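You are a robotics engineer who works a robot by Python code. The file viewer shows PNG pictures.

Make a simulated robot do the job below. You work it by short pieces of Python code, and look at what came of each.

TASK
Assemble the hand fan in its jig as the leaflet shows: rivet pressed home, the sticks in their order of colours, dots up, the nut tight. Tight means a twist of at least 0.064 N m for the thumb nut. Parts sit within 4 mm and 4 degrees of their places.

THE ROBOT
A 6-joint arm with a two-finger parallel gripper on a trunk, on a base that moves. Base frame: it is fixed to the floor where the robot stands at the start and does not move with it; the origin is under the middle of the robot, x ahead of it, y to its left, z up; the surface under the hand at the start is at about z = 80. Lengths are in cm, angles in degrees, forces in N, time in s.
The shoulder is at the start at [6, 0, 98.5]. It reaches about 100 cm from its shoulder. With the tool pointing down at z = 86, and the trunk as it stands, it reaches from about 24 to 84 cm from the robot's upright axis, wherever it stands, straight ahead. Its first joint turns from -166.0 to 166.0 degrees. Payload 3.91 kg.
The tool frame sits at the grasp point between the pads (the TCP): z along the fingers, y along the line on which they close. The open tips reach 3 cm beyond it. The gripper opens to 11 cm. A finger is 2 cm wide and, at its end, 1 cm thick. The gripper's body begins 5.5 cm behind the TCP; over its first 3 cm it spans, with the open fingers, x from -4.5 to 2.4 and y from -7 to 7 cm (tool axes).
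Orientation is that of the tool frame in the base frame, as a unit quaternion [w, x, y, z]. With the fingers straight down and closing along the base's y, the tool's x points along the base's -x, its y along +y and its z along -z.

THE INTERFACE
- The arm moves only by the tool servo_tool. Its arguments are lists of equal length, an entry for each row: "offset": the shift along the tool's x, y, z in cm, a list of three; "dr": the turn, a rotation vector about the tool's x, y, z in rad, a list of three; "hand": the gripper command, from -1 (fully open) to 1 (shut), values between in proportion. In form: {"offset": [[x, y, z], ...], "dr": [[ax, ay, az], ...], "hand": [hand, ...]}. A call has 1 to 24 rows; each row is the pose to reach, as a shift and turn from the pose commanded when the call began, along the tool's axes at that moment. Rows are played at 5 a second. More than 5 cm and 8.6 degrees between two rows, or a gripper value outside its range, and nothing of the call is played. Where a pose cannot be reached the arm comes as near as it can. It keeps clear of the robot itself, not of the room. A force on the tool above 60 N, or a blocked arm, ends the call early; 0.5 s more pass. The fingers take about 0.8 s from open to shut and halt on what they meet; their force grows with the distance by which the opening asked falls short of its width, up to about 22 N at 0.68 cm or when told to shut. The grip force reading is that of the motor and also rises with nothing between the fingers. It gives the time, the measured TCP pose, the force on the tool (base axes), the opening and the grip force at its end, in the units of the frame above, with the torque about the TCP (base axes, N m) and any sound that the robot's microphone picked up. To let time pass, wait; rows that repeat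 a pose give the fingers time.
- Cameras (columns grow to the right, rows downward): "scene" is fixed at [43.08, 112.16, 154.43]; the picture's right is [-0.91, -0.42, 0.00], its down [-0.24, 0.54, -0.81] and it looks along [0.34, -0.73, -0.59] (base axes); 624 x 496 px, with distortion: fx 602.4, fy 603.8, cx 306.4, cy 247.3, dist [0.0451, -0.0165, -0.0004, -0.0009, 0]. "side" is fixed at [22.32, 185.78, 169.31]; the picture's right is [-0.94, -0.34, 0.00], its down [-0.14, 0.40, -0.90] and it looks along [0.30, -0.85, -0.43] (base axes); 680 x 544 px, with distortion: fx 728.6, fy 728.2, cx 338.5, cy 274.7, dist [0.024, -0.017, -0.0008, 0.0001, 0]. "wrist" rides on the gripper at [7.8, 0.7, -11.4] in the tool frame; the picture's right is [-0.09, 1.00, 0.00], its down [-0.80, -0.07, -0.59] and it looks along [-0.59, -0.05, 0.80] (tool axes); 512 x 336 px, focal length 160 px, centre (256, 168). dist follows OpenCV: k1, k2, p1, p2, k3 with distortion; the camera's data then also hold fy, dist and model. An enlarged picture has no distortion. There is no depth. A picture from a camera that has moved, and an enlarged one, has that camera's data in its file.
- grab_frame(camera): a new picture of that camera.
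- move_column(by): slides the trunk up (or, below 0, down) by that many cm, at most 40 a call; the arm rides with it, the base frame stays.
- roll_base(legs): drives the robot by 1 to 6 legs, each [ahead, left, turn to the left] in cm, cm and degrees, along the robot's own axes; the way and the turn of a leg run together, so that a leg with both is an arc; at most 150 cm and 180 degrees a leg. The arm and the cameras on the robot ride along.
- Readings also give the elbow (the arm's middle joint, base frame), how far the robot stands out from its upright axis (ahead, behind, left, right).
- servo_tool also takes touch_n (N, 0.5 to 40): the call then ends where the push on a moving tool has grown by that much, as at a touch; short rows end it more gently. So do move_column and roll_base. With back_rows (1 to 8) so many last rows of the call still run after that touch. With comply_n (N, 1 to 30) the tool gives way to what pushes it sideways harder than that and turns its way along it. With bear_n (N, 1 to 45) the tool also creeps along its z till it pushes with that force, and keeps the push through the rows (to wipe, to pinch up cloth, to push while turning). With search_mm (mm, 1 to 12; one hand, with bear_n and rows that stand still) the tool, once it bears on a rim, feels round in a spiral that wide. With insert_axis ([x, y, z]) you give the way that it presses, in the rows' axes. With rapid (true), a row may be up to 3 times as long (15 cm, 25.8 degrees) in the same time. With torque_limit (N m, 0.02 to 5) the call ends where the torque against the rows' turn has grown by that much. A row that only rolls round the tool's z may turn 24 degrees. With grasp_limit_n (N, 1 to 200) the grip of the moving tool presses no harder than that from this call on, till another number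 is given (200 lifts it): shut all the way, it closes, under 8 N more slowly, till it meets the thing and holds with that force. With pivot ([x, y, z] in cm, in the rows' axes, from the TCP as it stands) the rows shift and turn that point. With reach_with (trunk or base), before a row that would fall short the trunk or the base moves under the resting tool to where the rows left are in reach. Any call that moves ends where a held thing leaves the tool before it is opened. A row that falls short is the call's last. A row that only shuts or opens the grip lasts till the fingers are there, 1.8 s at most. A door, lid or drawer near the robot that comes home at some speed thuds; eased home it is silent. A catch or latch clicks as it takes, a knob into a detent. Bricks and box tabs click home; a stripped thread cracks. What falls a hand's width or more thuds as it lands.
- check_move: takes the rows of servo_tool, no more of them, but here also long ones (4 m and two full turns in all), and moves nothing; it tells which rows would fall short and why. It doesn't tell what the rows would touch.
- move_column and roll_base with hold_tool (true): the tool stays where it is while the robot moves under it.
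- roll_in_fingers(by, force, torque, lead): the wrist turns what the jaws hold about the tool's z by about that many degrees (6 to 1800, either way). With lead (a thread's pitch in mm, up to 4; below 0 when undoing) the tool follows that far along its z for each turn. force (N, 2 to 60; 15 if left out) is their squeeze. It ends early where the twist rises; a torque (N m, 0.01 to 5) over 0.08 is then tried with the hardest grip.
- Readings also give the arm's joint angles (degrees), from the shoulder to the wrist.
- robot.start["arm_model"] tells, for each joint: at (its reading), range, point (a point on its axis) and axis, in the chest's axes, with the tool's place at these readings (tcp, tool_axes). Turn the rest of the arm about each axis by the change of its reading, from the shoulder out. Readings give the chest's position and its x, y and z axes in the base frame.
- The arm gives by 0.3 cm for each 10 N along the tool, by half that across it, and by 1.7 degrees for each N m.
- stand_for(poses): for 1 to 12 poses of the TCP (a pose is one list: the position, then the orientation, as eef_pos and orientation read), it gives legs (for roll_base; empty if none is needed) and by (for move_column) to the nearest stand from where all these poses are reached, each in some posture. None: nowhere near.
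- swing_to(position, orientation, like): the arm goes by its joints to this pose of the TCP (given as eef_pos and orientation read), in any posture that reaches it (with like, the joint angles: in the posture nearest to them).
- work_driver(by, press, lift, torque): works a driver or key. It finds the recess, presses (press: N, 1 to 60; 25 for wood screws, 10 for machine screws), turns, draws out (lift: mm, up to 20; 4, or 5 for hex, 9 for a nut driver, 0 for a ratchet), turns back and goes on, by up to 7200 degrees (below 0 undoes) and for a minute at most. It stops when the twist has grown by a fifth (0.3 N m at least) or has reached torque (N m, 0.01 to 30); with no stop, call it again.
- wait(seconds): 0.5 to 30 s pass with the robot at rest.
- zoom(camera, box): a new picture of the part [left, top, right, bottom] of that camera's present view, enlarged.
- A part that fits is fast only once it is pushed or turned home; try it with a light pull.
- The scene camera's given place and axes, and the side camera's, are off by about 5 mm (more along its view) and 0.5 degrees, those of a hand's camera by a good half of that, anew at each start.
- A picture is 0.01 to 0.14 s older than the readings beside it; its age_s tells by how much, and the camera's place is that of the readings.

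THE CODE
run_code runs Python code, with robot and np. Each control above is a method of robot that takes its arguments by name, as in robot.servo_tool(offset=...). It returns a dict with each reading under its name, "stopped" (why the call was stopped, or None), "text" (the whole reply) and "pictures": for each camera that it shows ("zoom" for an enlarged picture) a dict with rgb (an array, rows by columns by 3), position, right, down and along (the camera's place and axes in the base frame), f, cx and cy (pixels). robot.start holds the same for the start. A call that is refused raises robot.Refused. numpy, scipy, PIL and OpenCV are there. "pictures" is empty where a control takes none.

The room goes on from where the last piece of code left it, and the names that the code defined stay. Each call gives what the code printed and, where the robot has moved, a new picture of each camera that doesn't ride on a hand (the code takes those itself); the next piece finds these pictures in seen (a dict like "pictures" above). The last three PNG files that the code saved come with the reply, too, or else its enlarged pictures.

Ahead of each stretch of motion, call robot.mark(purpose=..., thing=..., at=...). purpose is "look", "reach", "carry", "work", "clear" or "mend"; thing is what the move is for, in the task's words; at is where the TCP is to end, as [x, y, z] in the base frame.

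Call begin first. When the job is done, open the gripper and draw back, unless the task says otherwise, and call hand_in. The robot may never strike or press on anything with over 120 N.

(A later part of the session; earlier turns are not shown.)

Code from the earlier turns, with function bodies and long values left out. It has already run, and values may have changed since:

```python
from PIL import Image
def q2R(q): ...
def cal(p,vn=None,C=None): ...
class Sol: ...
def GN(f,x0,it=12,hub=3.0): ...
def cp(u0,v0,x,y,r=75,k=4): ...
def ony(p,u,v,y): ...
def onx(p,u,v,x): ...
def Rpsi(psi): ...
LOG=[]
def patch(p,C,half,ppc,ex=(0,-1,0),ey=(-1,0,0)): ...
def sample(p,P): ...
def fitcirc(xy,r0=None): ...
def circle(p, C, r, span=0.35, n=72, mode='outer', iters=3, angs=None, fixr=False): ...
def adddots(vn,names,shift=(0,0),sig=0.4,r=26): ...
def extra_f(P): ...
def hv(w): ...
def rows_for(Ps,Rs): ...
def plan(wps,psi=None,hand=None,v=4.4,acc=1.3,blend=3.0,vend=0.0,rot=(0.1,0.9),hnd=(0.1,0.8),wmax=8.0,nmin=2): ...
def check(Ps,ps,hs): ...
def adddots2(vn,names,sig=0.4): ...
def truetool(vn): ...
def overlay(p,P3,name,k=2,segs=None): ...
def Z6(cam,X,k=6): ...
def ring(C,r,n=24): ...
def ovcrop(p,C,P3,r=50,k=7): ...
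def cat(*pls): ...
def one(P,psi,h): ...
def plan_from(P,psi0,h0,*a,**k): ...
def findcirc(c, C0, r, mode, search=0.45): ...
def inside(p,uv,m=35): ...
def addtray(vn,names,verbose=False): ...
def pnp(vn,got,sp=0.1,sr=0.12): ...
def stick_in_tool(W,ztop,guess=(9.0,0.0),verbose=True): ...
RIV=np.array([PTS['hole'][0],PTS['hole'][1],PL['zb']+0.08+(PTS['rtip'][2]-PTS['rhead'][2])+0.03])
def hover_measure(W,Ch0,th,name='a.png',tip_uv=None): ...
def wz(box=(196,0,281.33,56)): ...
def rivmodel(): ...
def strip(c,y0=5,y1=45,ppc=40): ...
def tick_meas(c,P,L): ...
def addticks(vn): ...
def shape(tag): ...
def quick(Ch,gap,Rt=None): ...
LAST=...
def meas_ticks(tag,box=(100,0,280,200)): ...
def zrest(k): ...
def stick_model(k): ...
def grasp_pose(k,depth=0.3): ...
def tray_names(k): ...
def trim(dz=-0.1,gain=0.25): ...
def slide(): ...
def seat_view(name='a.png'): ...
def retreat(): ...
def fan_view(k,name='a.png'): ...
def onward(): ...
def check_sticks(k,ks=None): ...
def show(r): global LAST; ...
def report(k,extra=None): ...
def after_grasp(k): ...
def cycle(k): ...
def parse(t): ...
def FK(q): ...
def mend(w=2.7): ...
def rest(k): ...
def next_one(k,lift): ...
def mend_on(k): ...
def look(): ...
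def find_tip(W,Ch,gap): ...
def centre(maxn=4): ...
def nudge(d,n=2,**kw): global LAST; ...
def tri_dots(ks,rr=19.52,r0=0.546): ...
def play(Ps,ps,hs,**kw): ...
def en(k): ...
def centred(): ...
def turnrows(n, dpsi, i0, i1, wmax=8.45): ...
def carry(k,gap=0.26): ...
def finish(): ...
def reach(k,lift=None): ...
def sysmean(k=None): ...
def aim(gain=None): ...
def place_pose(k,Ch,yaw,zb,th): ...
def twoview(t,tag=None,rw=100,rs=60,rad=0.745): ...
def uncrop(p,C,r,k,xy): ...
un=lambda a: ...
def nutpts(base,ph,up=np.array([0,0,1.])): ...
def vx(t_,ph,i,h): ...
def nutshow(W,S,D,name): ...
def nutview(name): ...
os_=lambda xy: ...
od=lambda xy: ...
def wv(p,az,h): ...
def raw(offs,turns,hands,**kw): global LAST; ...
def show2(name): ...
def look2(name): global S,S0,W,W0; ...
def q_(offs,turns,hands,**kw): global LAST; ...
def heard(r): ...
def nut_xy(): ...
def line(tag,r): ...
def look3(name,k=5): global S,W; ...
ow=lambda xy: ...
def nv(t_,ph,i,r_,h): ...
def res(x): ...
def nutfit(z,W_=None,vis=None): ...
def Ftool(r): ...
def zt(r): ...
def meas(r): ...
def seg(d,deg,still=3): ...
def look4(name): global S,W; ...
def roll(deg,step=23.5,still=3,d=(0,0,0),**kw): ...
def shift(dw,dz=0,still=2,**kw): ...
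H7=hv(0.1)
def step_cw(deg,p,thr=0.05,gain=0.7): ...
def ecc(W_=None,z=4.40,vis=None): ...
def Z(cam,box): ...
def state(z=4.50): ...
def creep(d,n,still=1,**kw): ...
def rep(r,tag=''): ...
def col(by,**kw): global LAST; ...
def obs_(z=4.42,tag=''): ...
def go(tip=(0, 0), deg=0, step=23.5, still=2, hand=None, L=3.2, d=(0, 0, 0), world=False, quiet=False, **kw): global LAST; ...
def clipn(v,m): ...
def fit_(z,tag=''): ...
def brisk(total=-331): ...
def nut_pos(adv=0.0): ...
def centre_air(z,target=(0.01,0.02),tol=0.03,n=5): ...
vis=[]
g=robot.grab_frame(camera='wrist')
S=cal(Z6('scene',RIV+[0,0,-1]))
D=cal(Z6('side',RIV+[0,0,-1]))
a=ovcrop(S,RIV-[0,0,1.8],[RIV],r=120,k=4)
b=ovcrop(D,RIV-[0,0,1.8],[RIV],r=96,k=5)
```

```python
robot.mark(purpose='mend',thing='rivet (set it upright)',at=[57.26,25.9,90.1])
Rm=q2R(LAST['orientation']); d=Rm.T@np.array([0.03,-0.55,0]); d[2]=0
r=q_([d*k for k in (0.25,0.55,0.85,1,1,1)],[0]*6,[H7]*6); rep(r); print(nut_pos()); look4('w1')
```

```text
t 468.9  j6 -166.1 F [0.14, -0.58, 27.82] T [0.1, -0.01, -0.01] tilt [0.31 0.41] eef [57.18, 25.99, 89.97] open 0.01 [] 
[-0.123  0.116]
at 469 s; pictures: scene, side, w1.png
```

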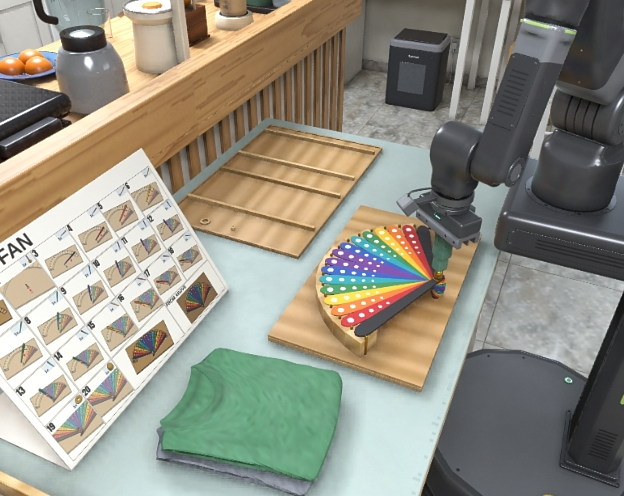

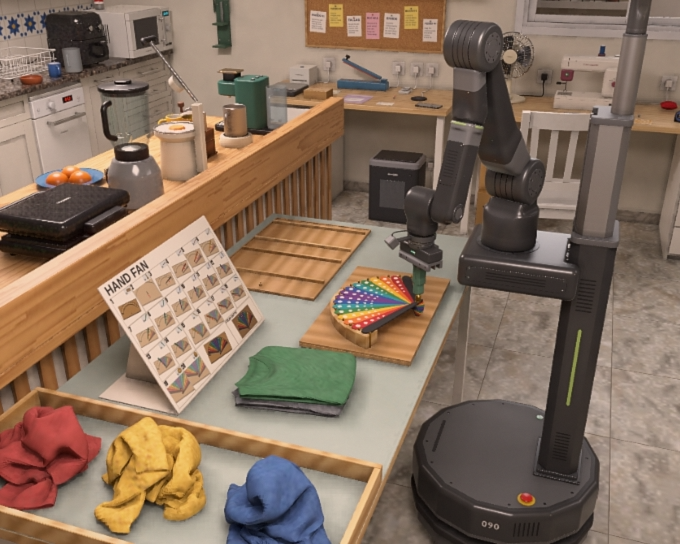

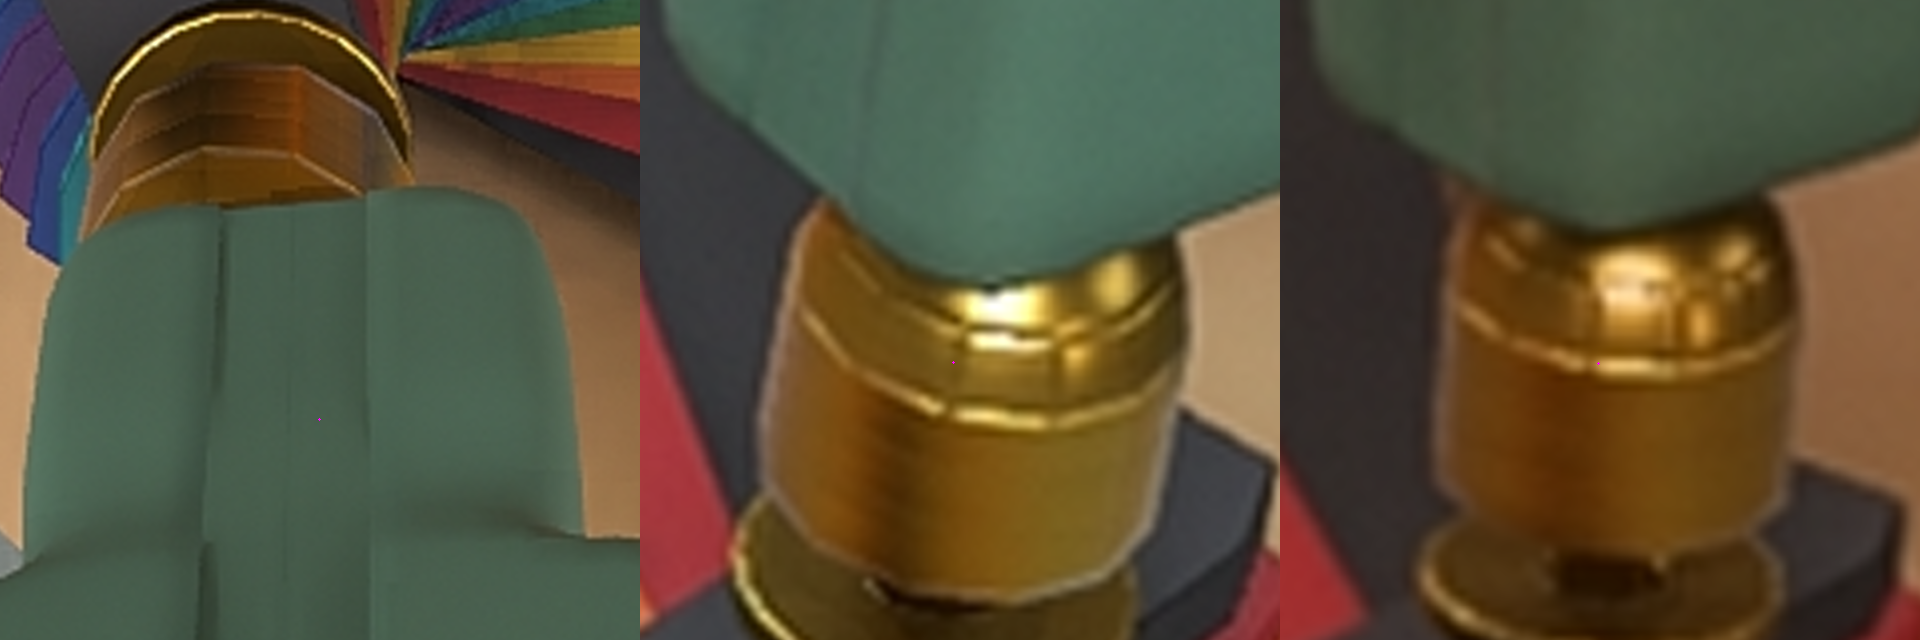

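View /workdir/runs/start0/n9a.png

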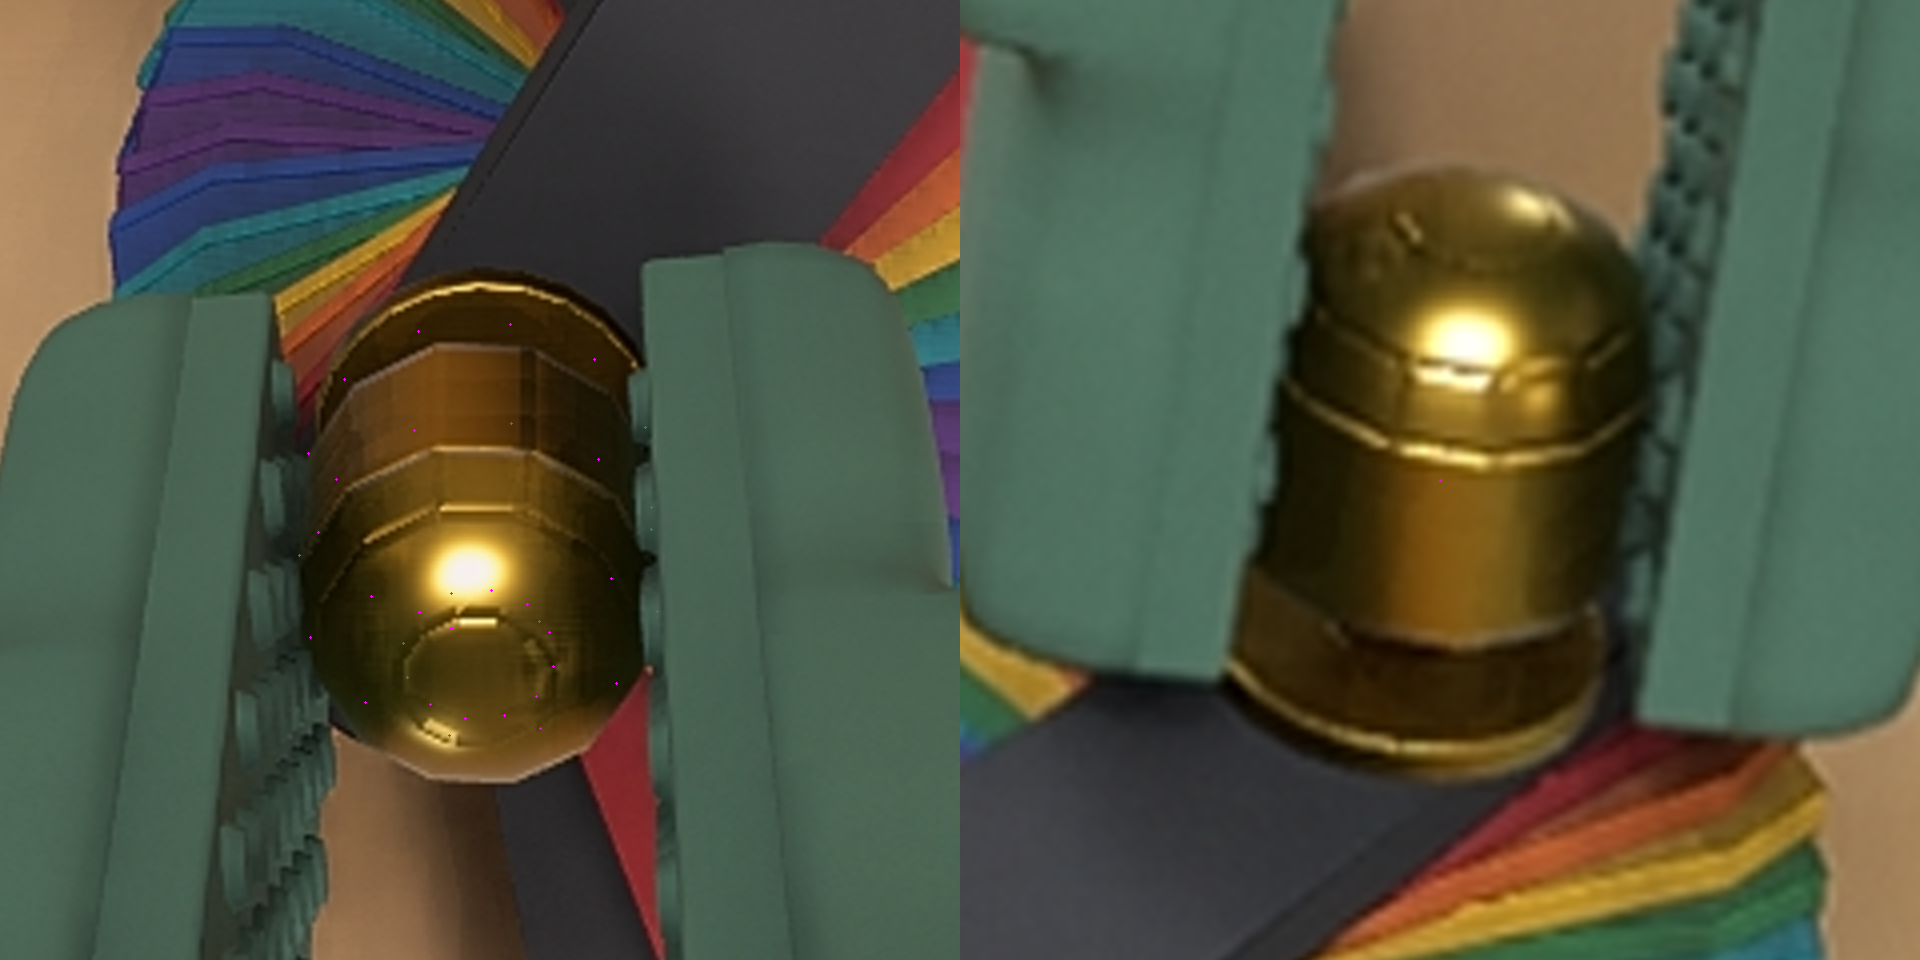

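View /workdir/runs/start0/n5a.png

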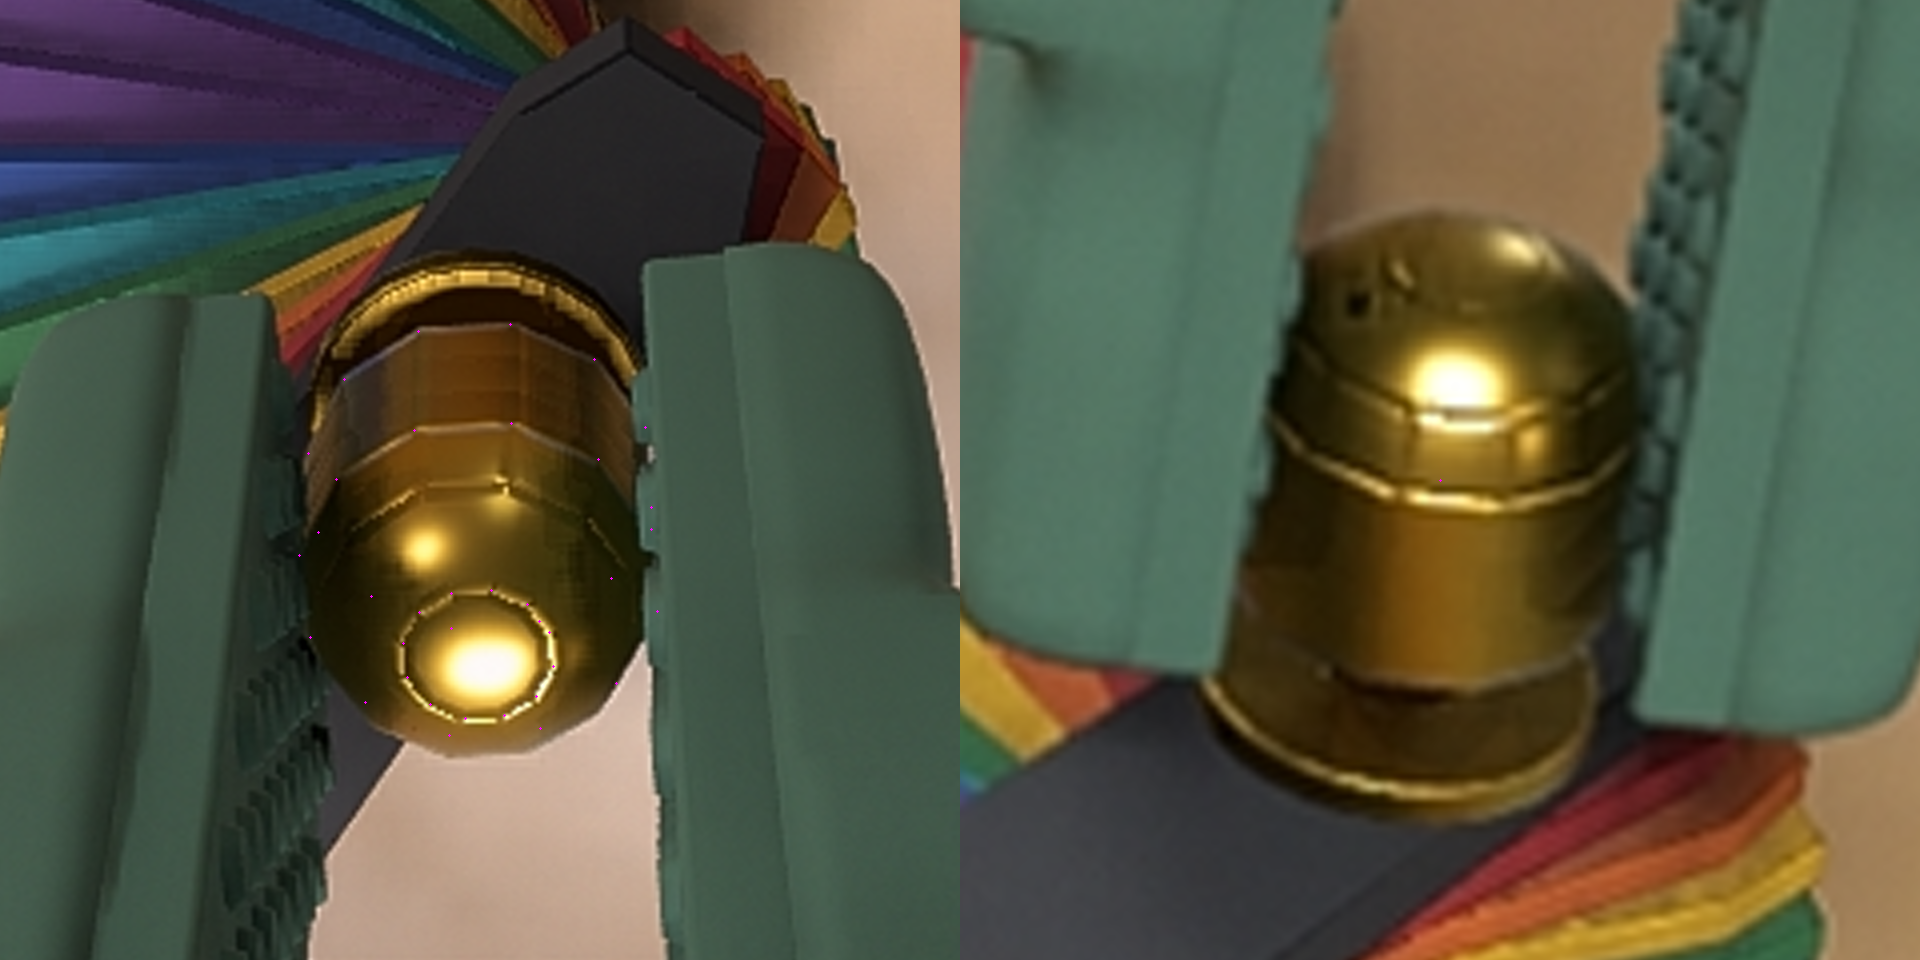

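View /workdir/runs/start0/h1.png

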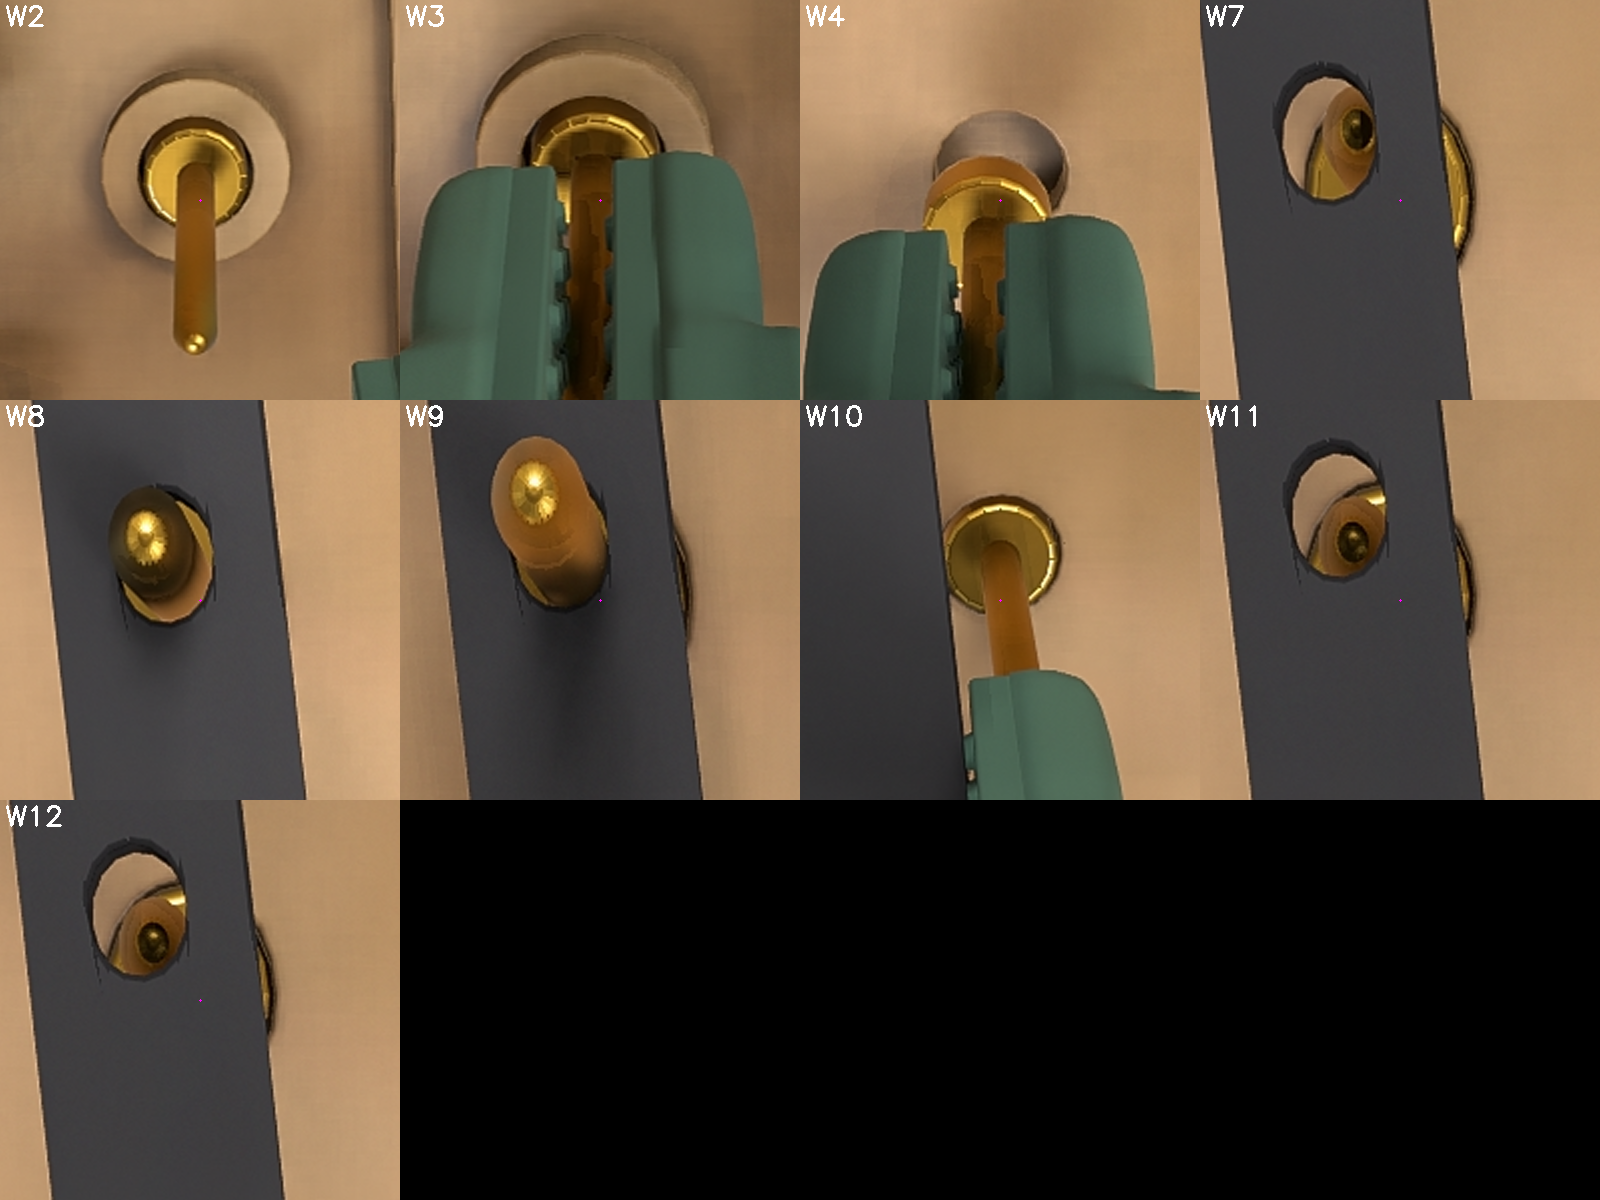

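View /workdir/runs/start0/h2.png

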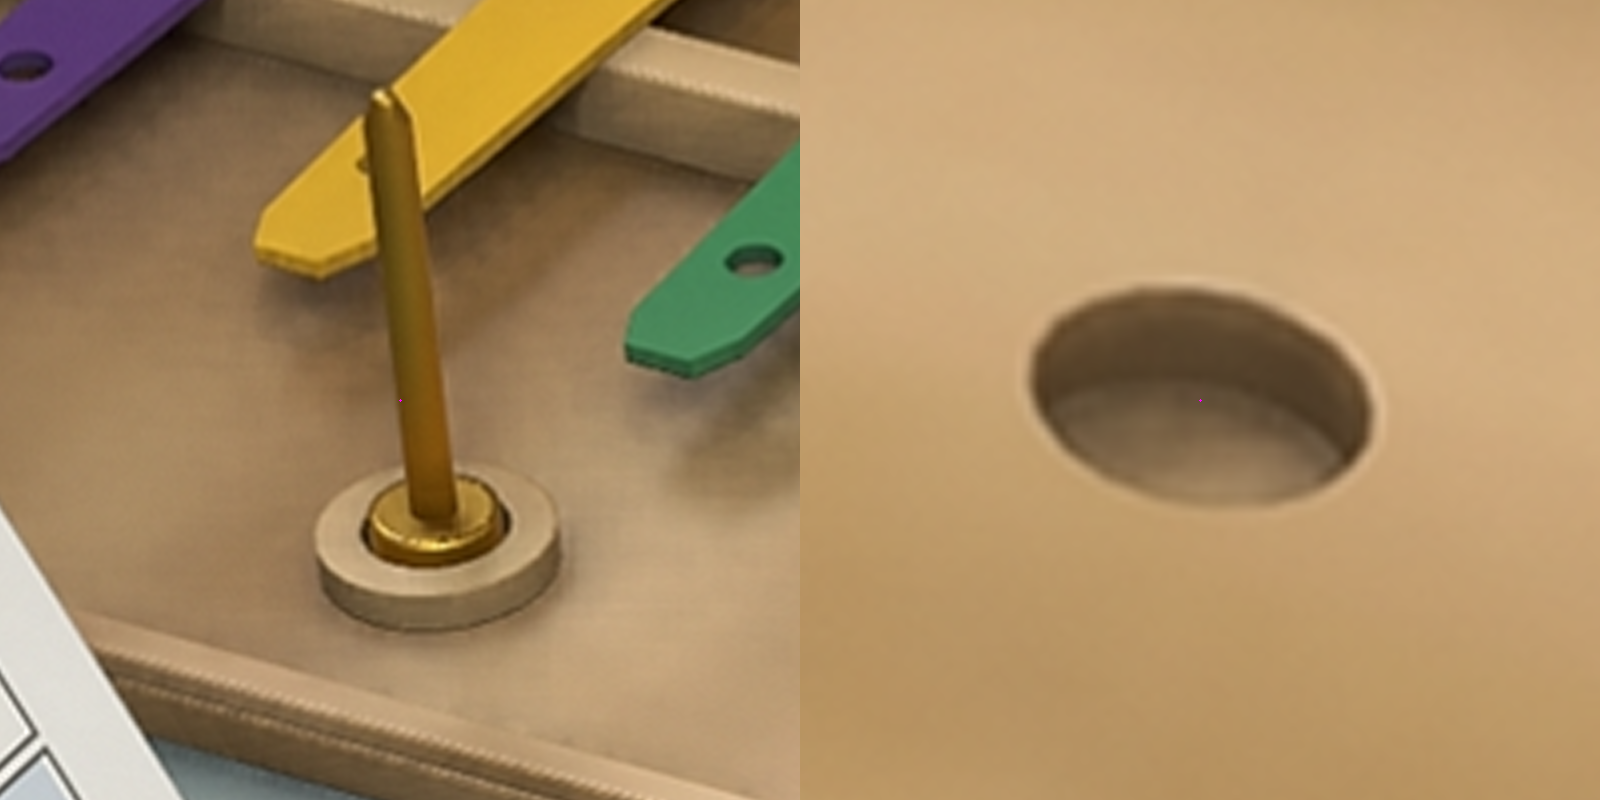

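View /workdir/runs/start0/n4a.png

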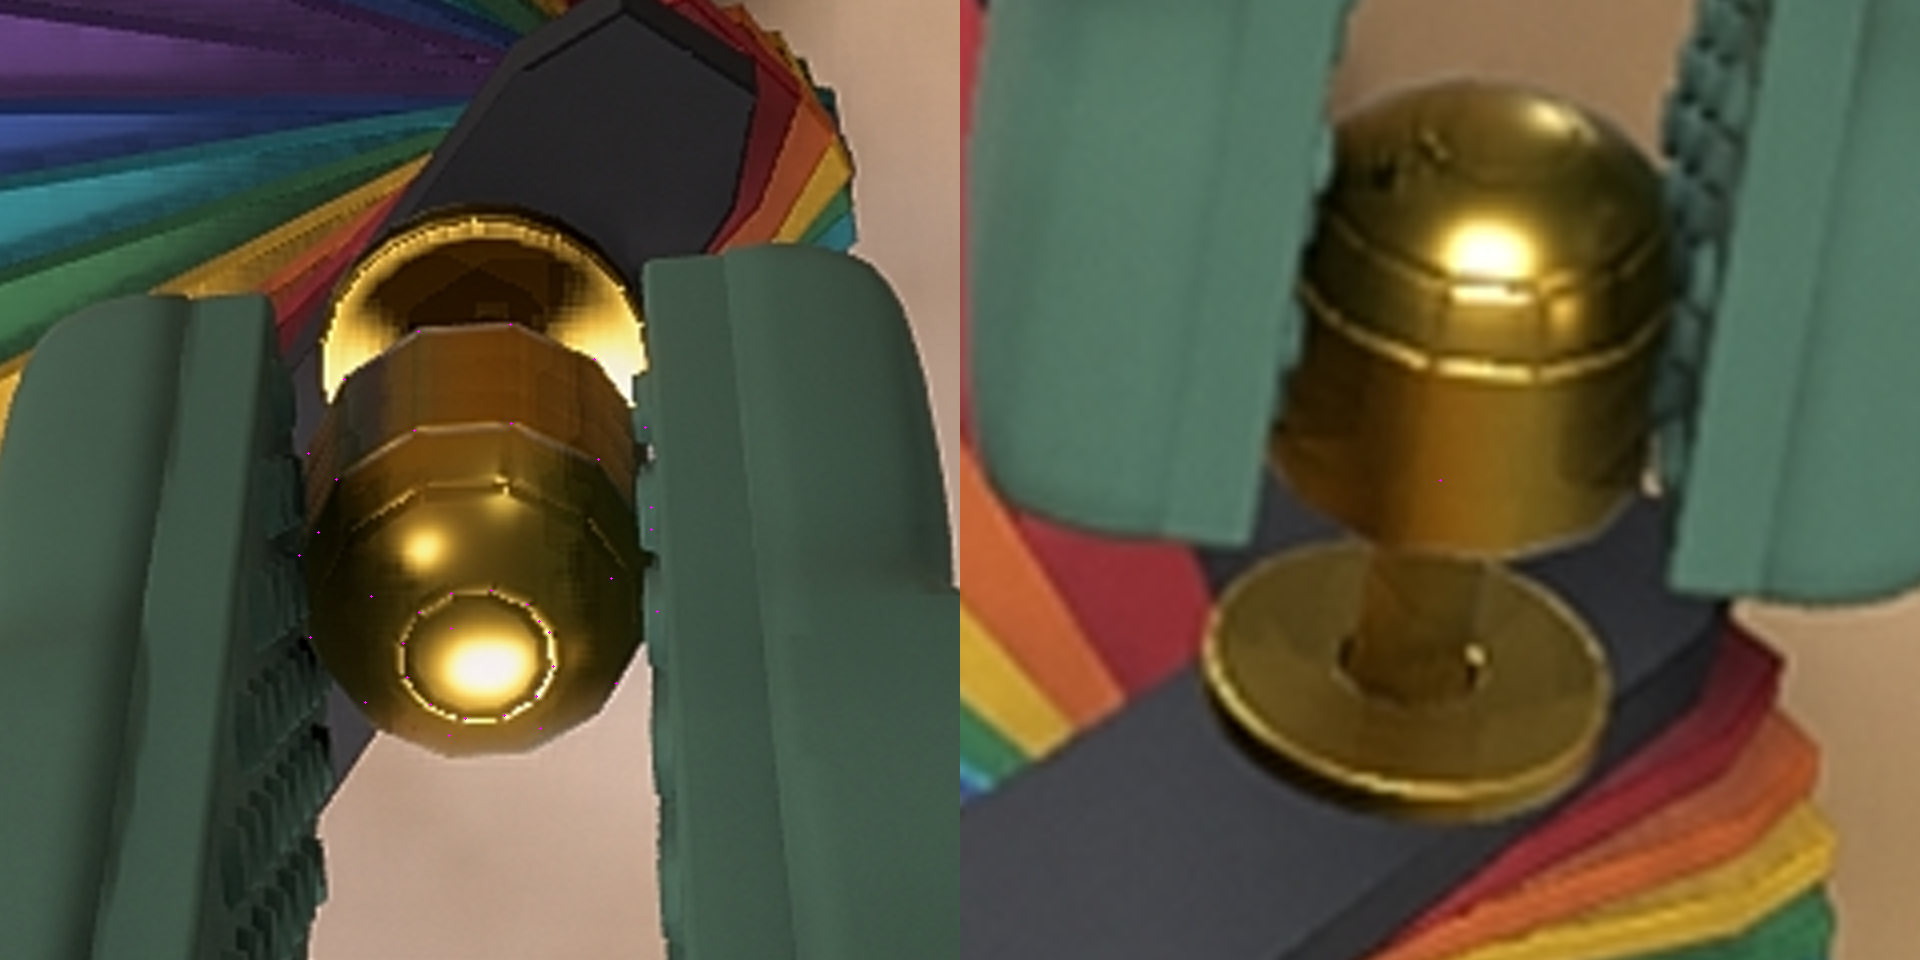

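```python
robot.mark(purpose='mend',thing='thumb nut (take it by its shoulder)',at=[57.2,26.2,89.75])
col(1.2); p=nut_pos(); print('nut',p.round(3))
Rm=q2R(LAST['orientation']); d=Rm.T@np.array([0.08,0.42,0]); d[2]=0
tn=[4]+list(np.linspace(20,326,15))+[332,332]
r=q_([d]*len(tn),tn,[hv(0.8),hv(1.6)]+[hv(2.1)]*(len(tn)-2)); rep(r)
f=fit_(4.7); look4('w1')
```

```text
t 469.6 col 1.2 j6 -165.8 F [-0.4, 0.6, -0.3] T [0.01, 0.01, 0.0] tilt [0.1  0.05] eef [57.36, 25.99, 90.31] open 0.01 [] 
nut [ 0.003 -0.1  ]
t 473.4  j6 165.4 F [-0.3, 0.4, 0.3] T [-0.02, -0.02, -0.01] tilt [-0.24  0.1 ] eef [57.34, 26.51, 90.45] open 2.06 [] 
    fit [-0.095 -0.073 23.063  0.138]
at 473 s; pictures: scene, side, w1.png
```

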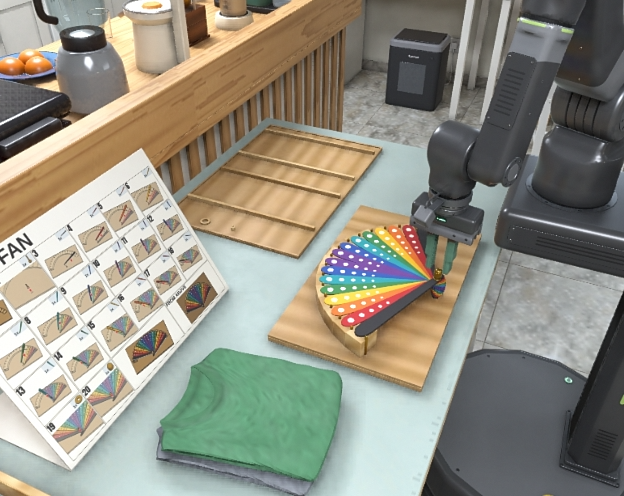

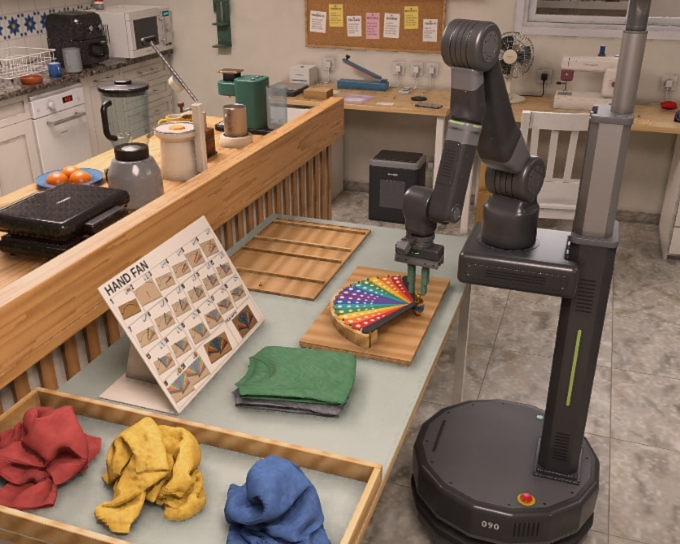

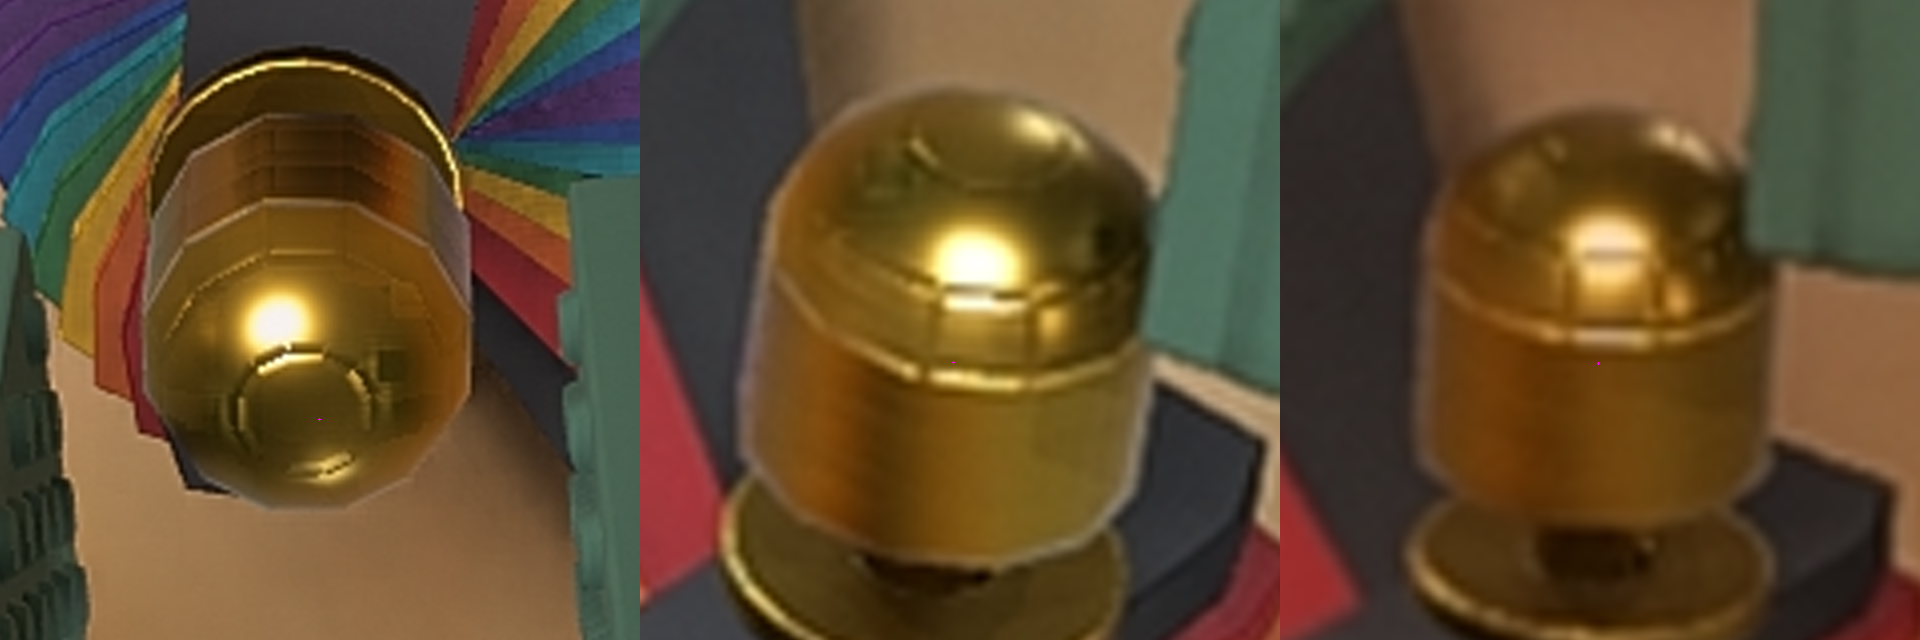

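```python
HO=hv(2.1)
go(d=(-0.11,-0.05,0),still=2,hand=HO); f=fit_(4.7)
col(-0.72); f=fit_(3.98); look4('w1')
```

```text
t 474.0 tip [0. 0.] d [-0.11 -0.05  0.  ] turn 0 j6 165.1 F [-0.08, -0.07, -0.08] T [0.05, 0.03, 0.03] tilt [-0.15  0.17] eef [57.39, 26.3, 90.42] open 2.06 [] 
    fit [ 0.042 -0.092 20.389  0.141] 
t 474.8 col -0.72 j6 165.2 F [0.2, -0.4, 0.0] T [0.0, -0.01, -0.01] tilt [-0.15  0.17] eef [57.29, 26.16, 89.7] open 2.06 [] 
    fit [ 0.061 -0.047 20.422  0.138]
at 475 s; pictures: scene, side, w1.png
```

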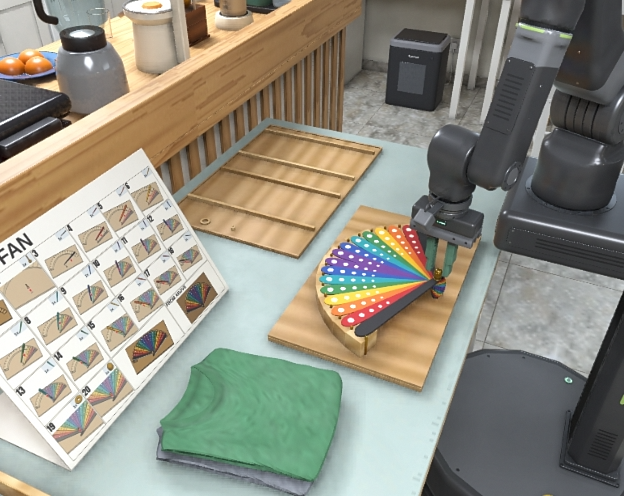

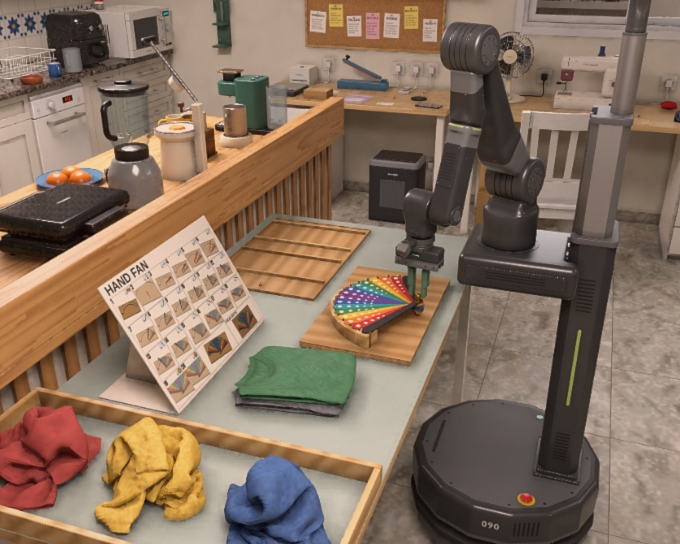

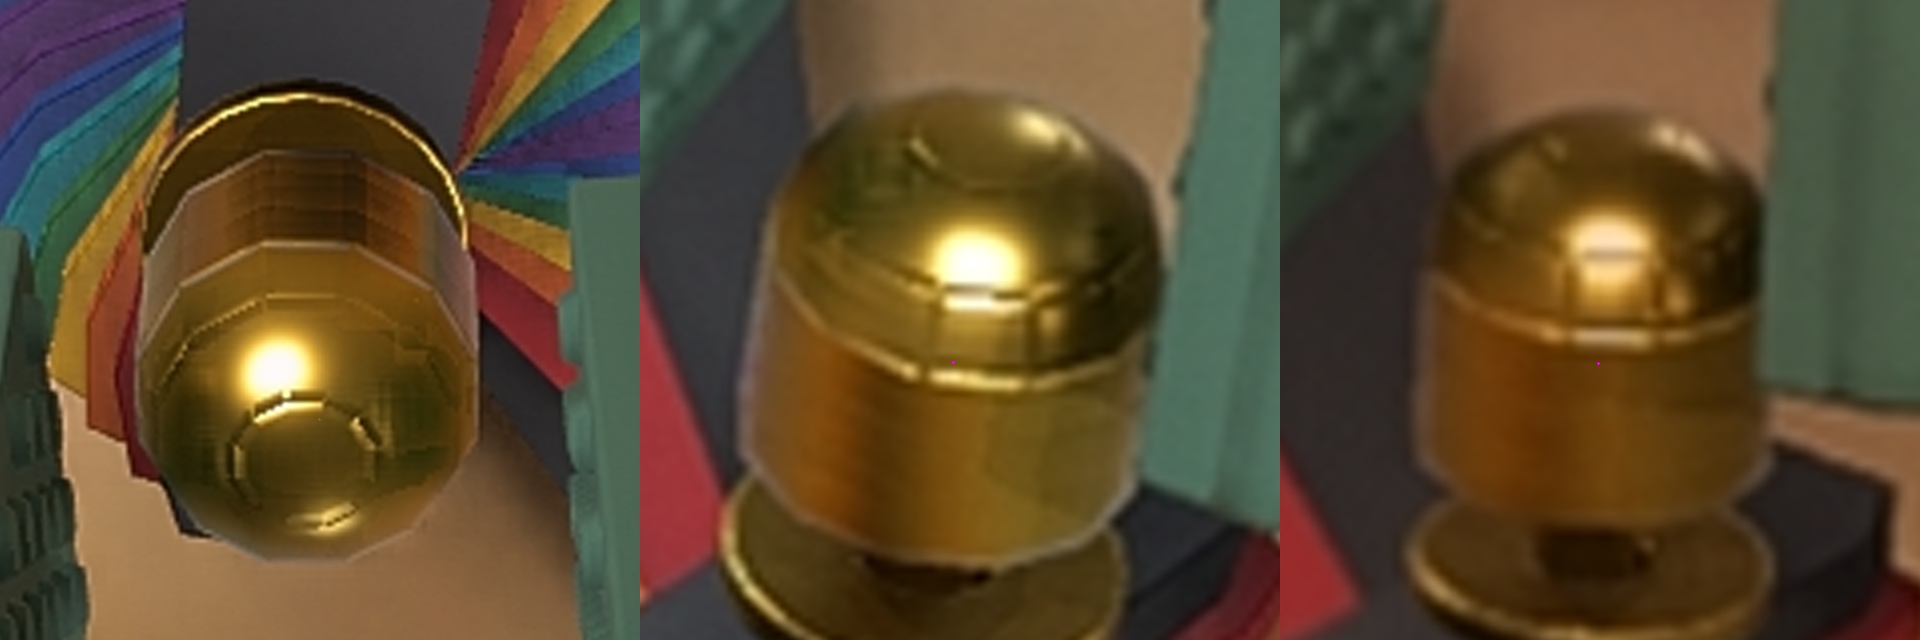

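```python
r=q_([[0,0,0]]*3,[0]*3,[1]*3,grasp_limit_n=200); rep(r); print(r['grip_force'])
H7=1.0
col(-0.55); print(nut_pos()); f=fit_(3.95)
col(-0.3); print(nut_pos()); f=fit_(3.95); look4('w1')
```

```text
t 475.7  j6 165.5 F [0.4, -0.18, 0.32] T [-0.02, -0.04, 0.03] tilt [0. 0.] eef [57.49, 26.37, 89.65] open 1.36 [] 
21.8
t 476.3 col -0.55 j6 165.8 F [0.5, -0.6, 16.9] T [-0.05, -0.11, 0.02] tilt [0.17 0.15] eef [57.46, 26.38, 89.6] open 1.36 [] 
[ 0.087 -0.072]
    fit [ 0.053 -0.003 20.027  0.138] 
t 476.8 col -0.3 j6 166.2 F [2.3, -0.7, 24.5] T [0.01, -0.2, 0.01] tilt [0.26 0.22] eef [57.4, 26.34, 89.58] open 1.36 [] 
[ 0.11  -0.023]
    fit [ 0.043 -0.014 23.726  0.138]
at 477 s; pictures: scene, side, w1.png
```

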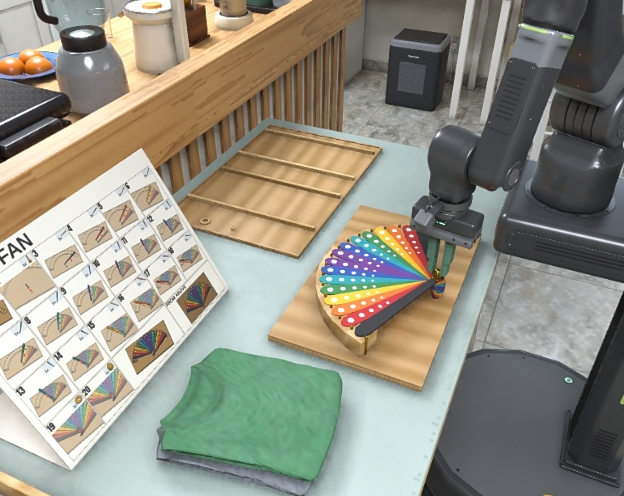

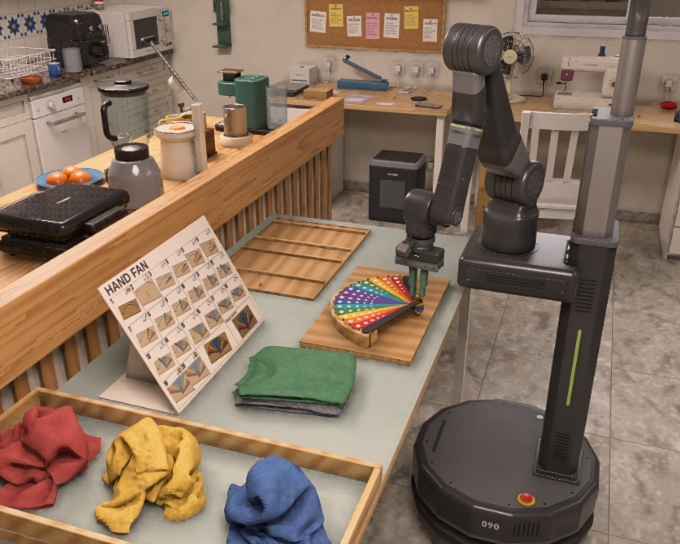

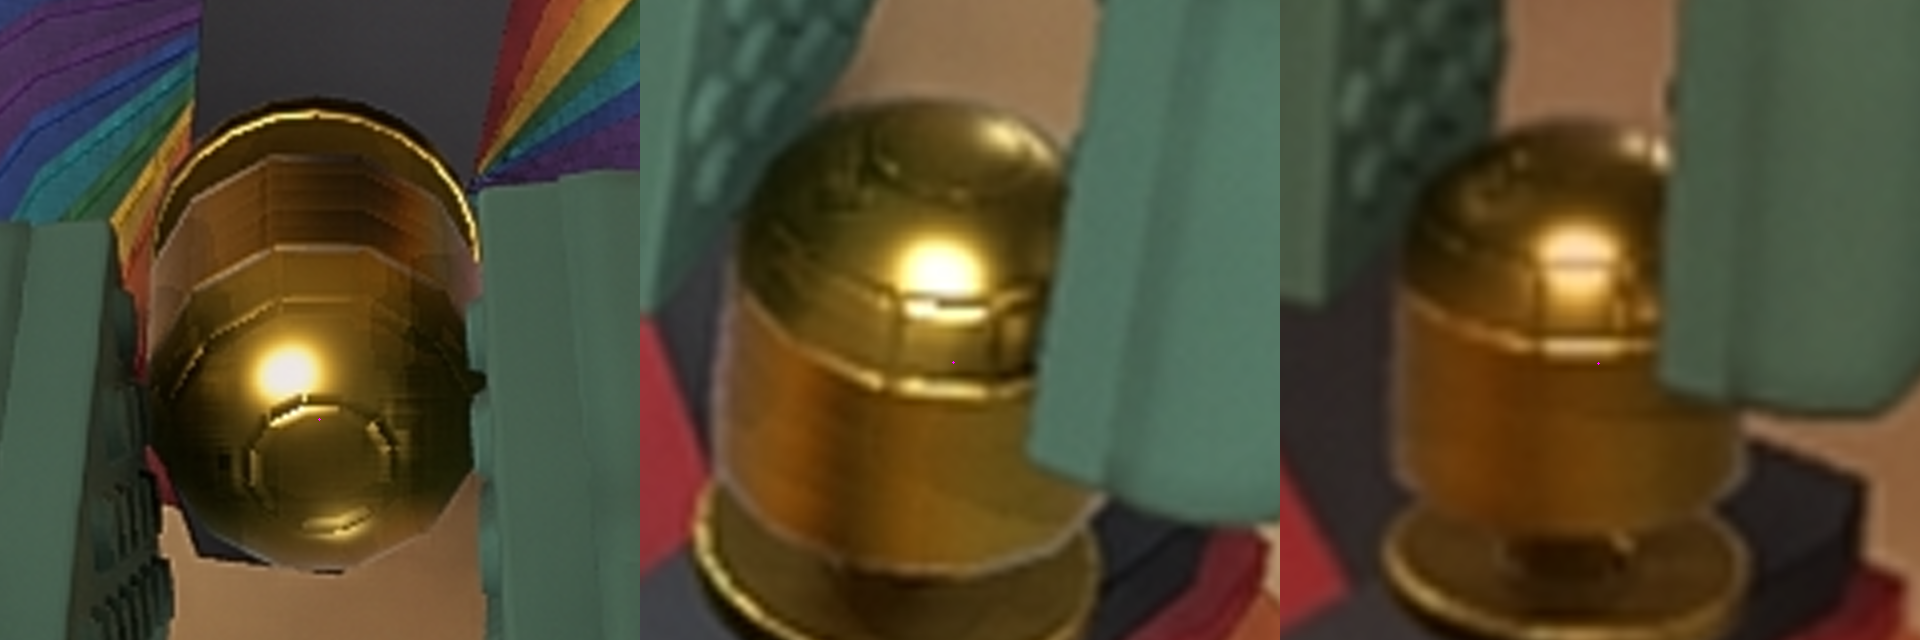

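```python
robot.mark(purpose='mend',thing='rivet (press it home while turning the thumb nut back)',at=[57.28,26.3,89.58])
go(d=(-0.1,0.0,0),deg=-3,world=True,still=2); print(nut_pos())
brisk(-328); f=fit_(3.9); look4('w1')
```

```text
t 477.7 tip [0. 0.] d [-0.015 -0.099  0.   ] turn -3 j6 165.1 F [2.58, -0.45, 25.46] T [-0.01, -0.2, -0.03] tilt [0.66 0.13] eef [57.27, 26.31, 89.55] open 1.36 [] 
[ 0.029 -0.002]
t 481.6 brisk -328 j6 -164.1 F [-0.09, -0.72, 12.84] T [-0.01, 0.02, -0.01] tilt [ 0.26 -0.  ] eef [57.28, 26.28, 89.09] open 1.37 [] 
    fit [-0.145 -0.035 29.286  0.139]
at 482 s; pictures: scene, side, w1.png
```

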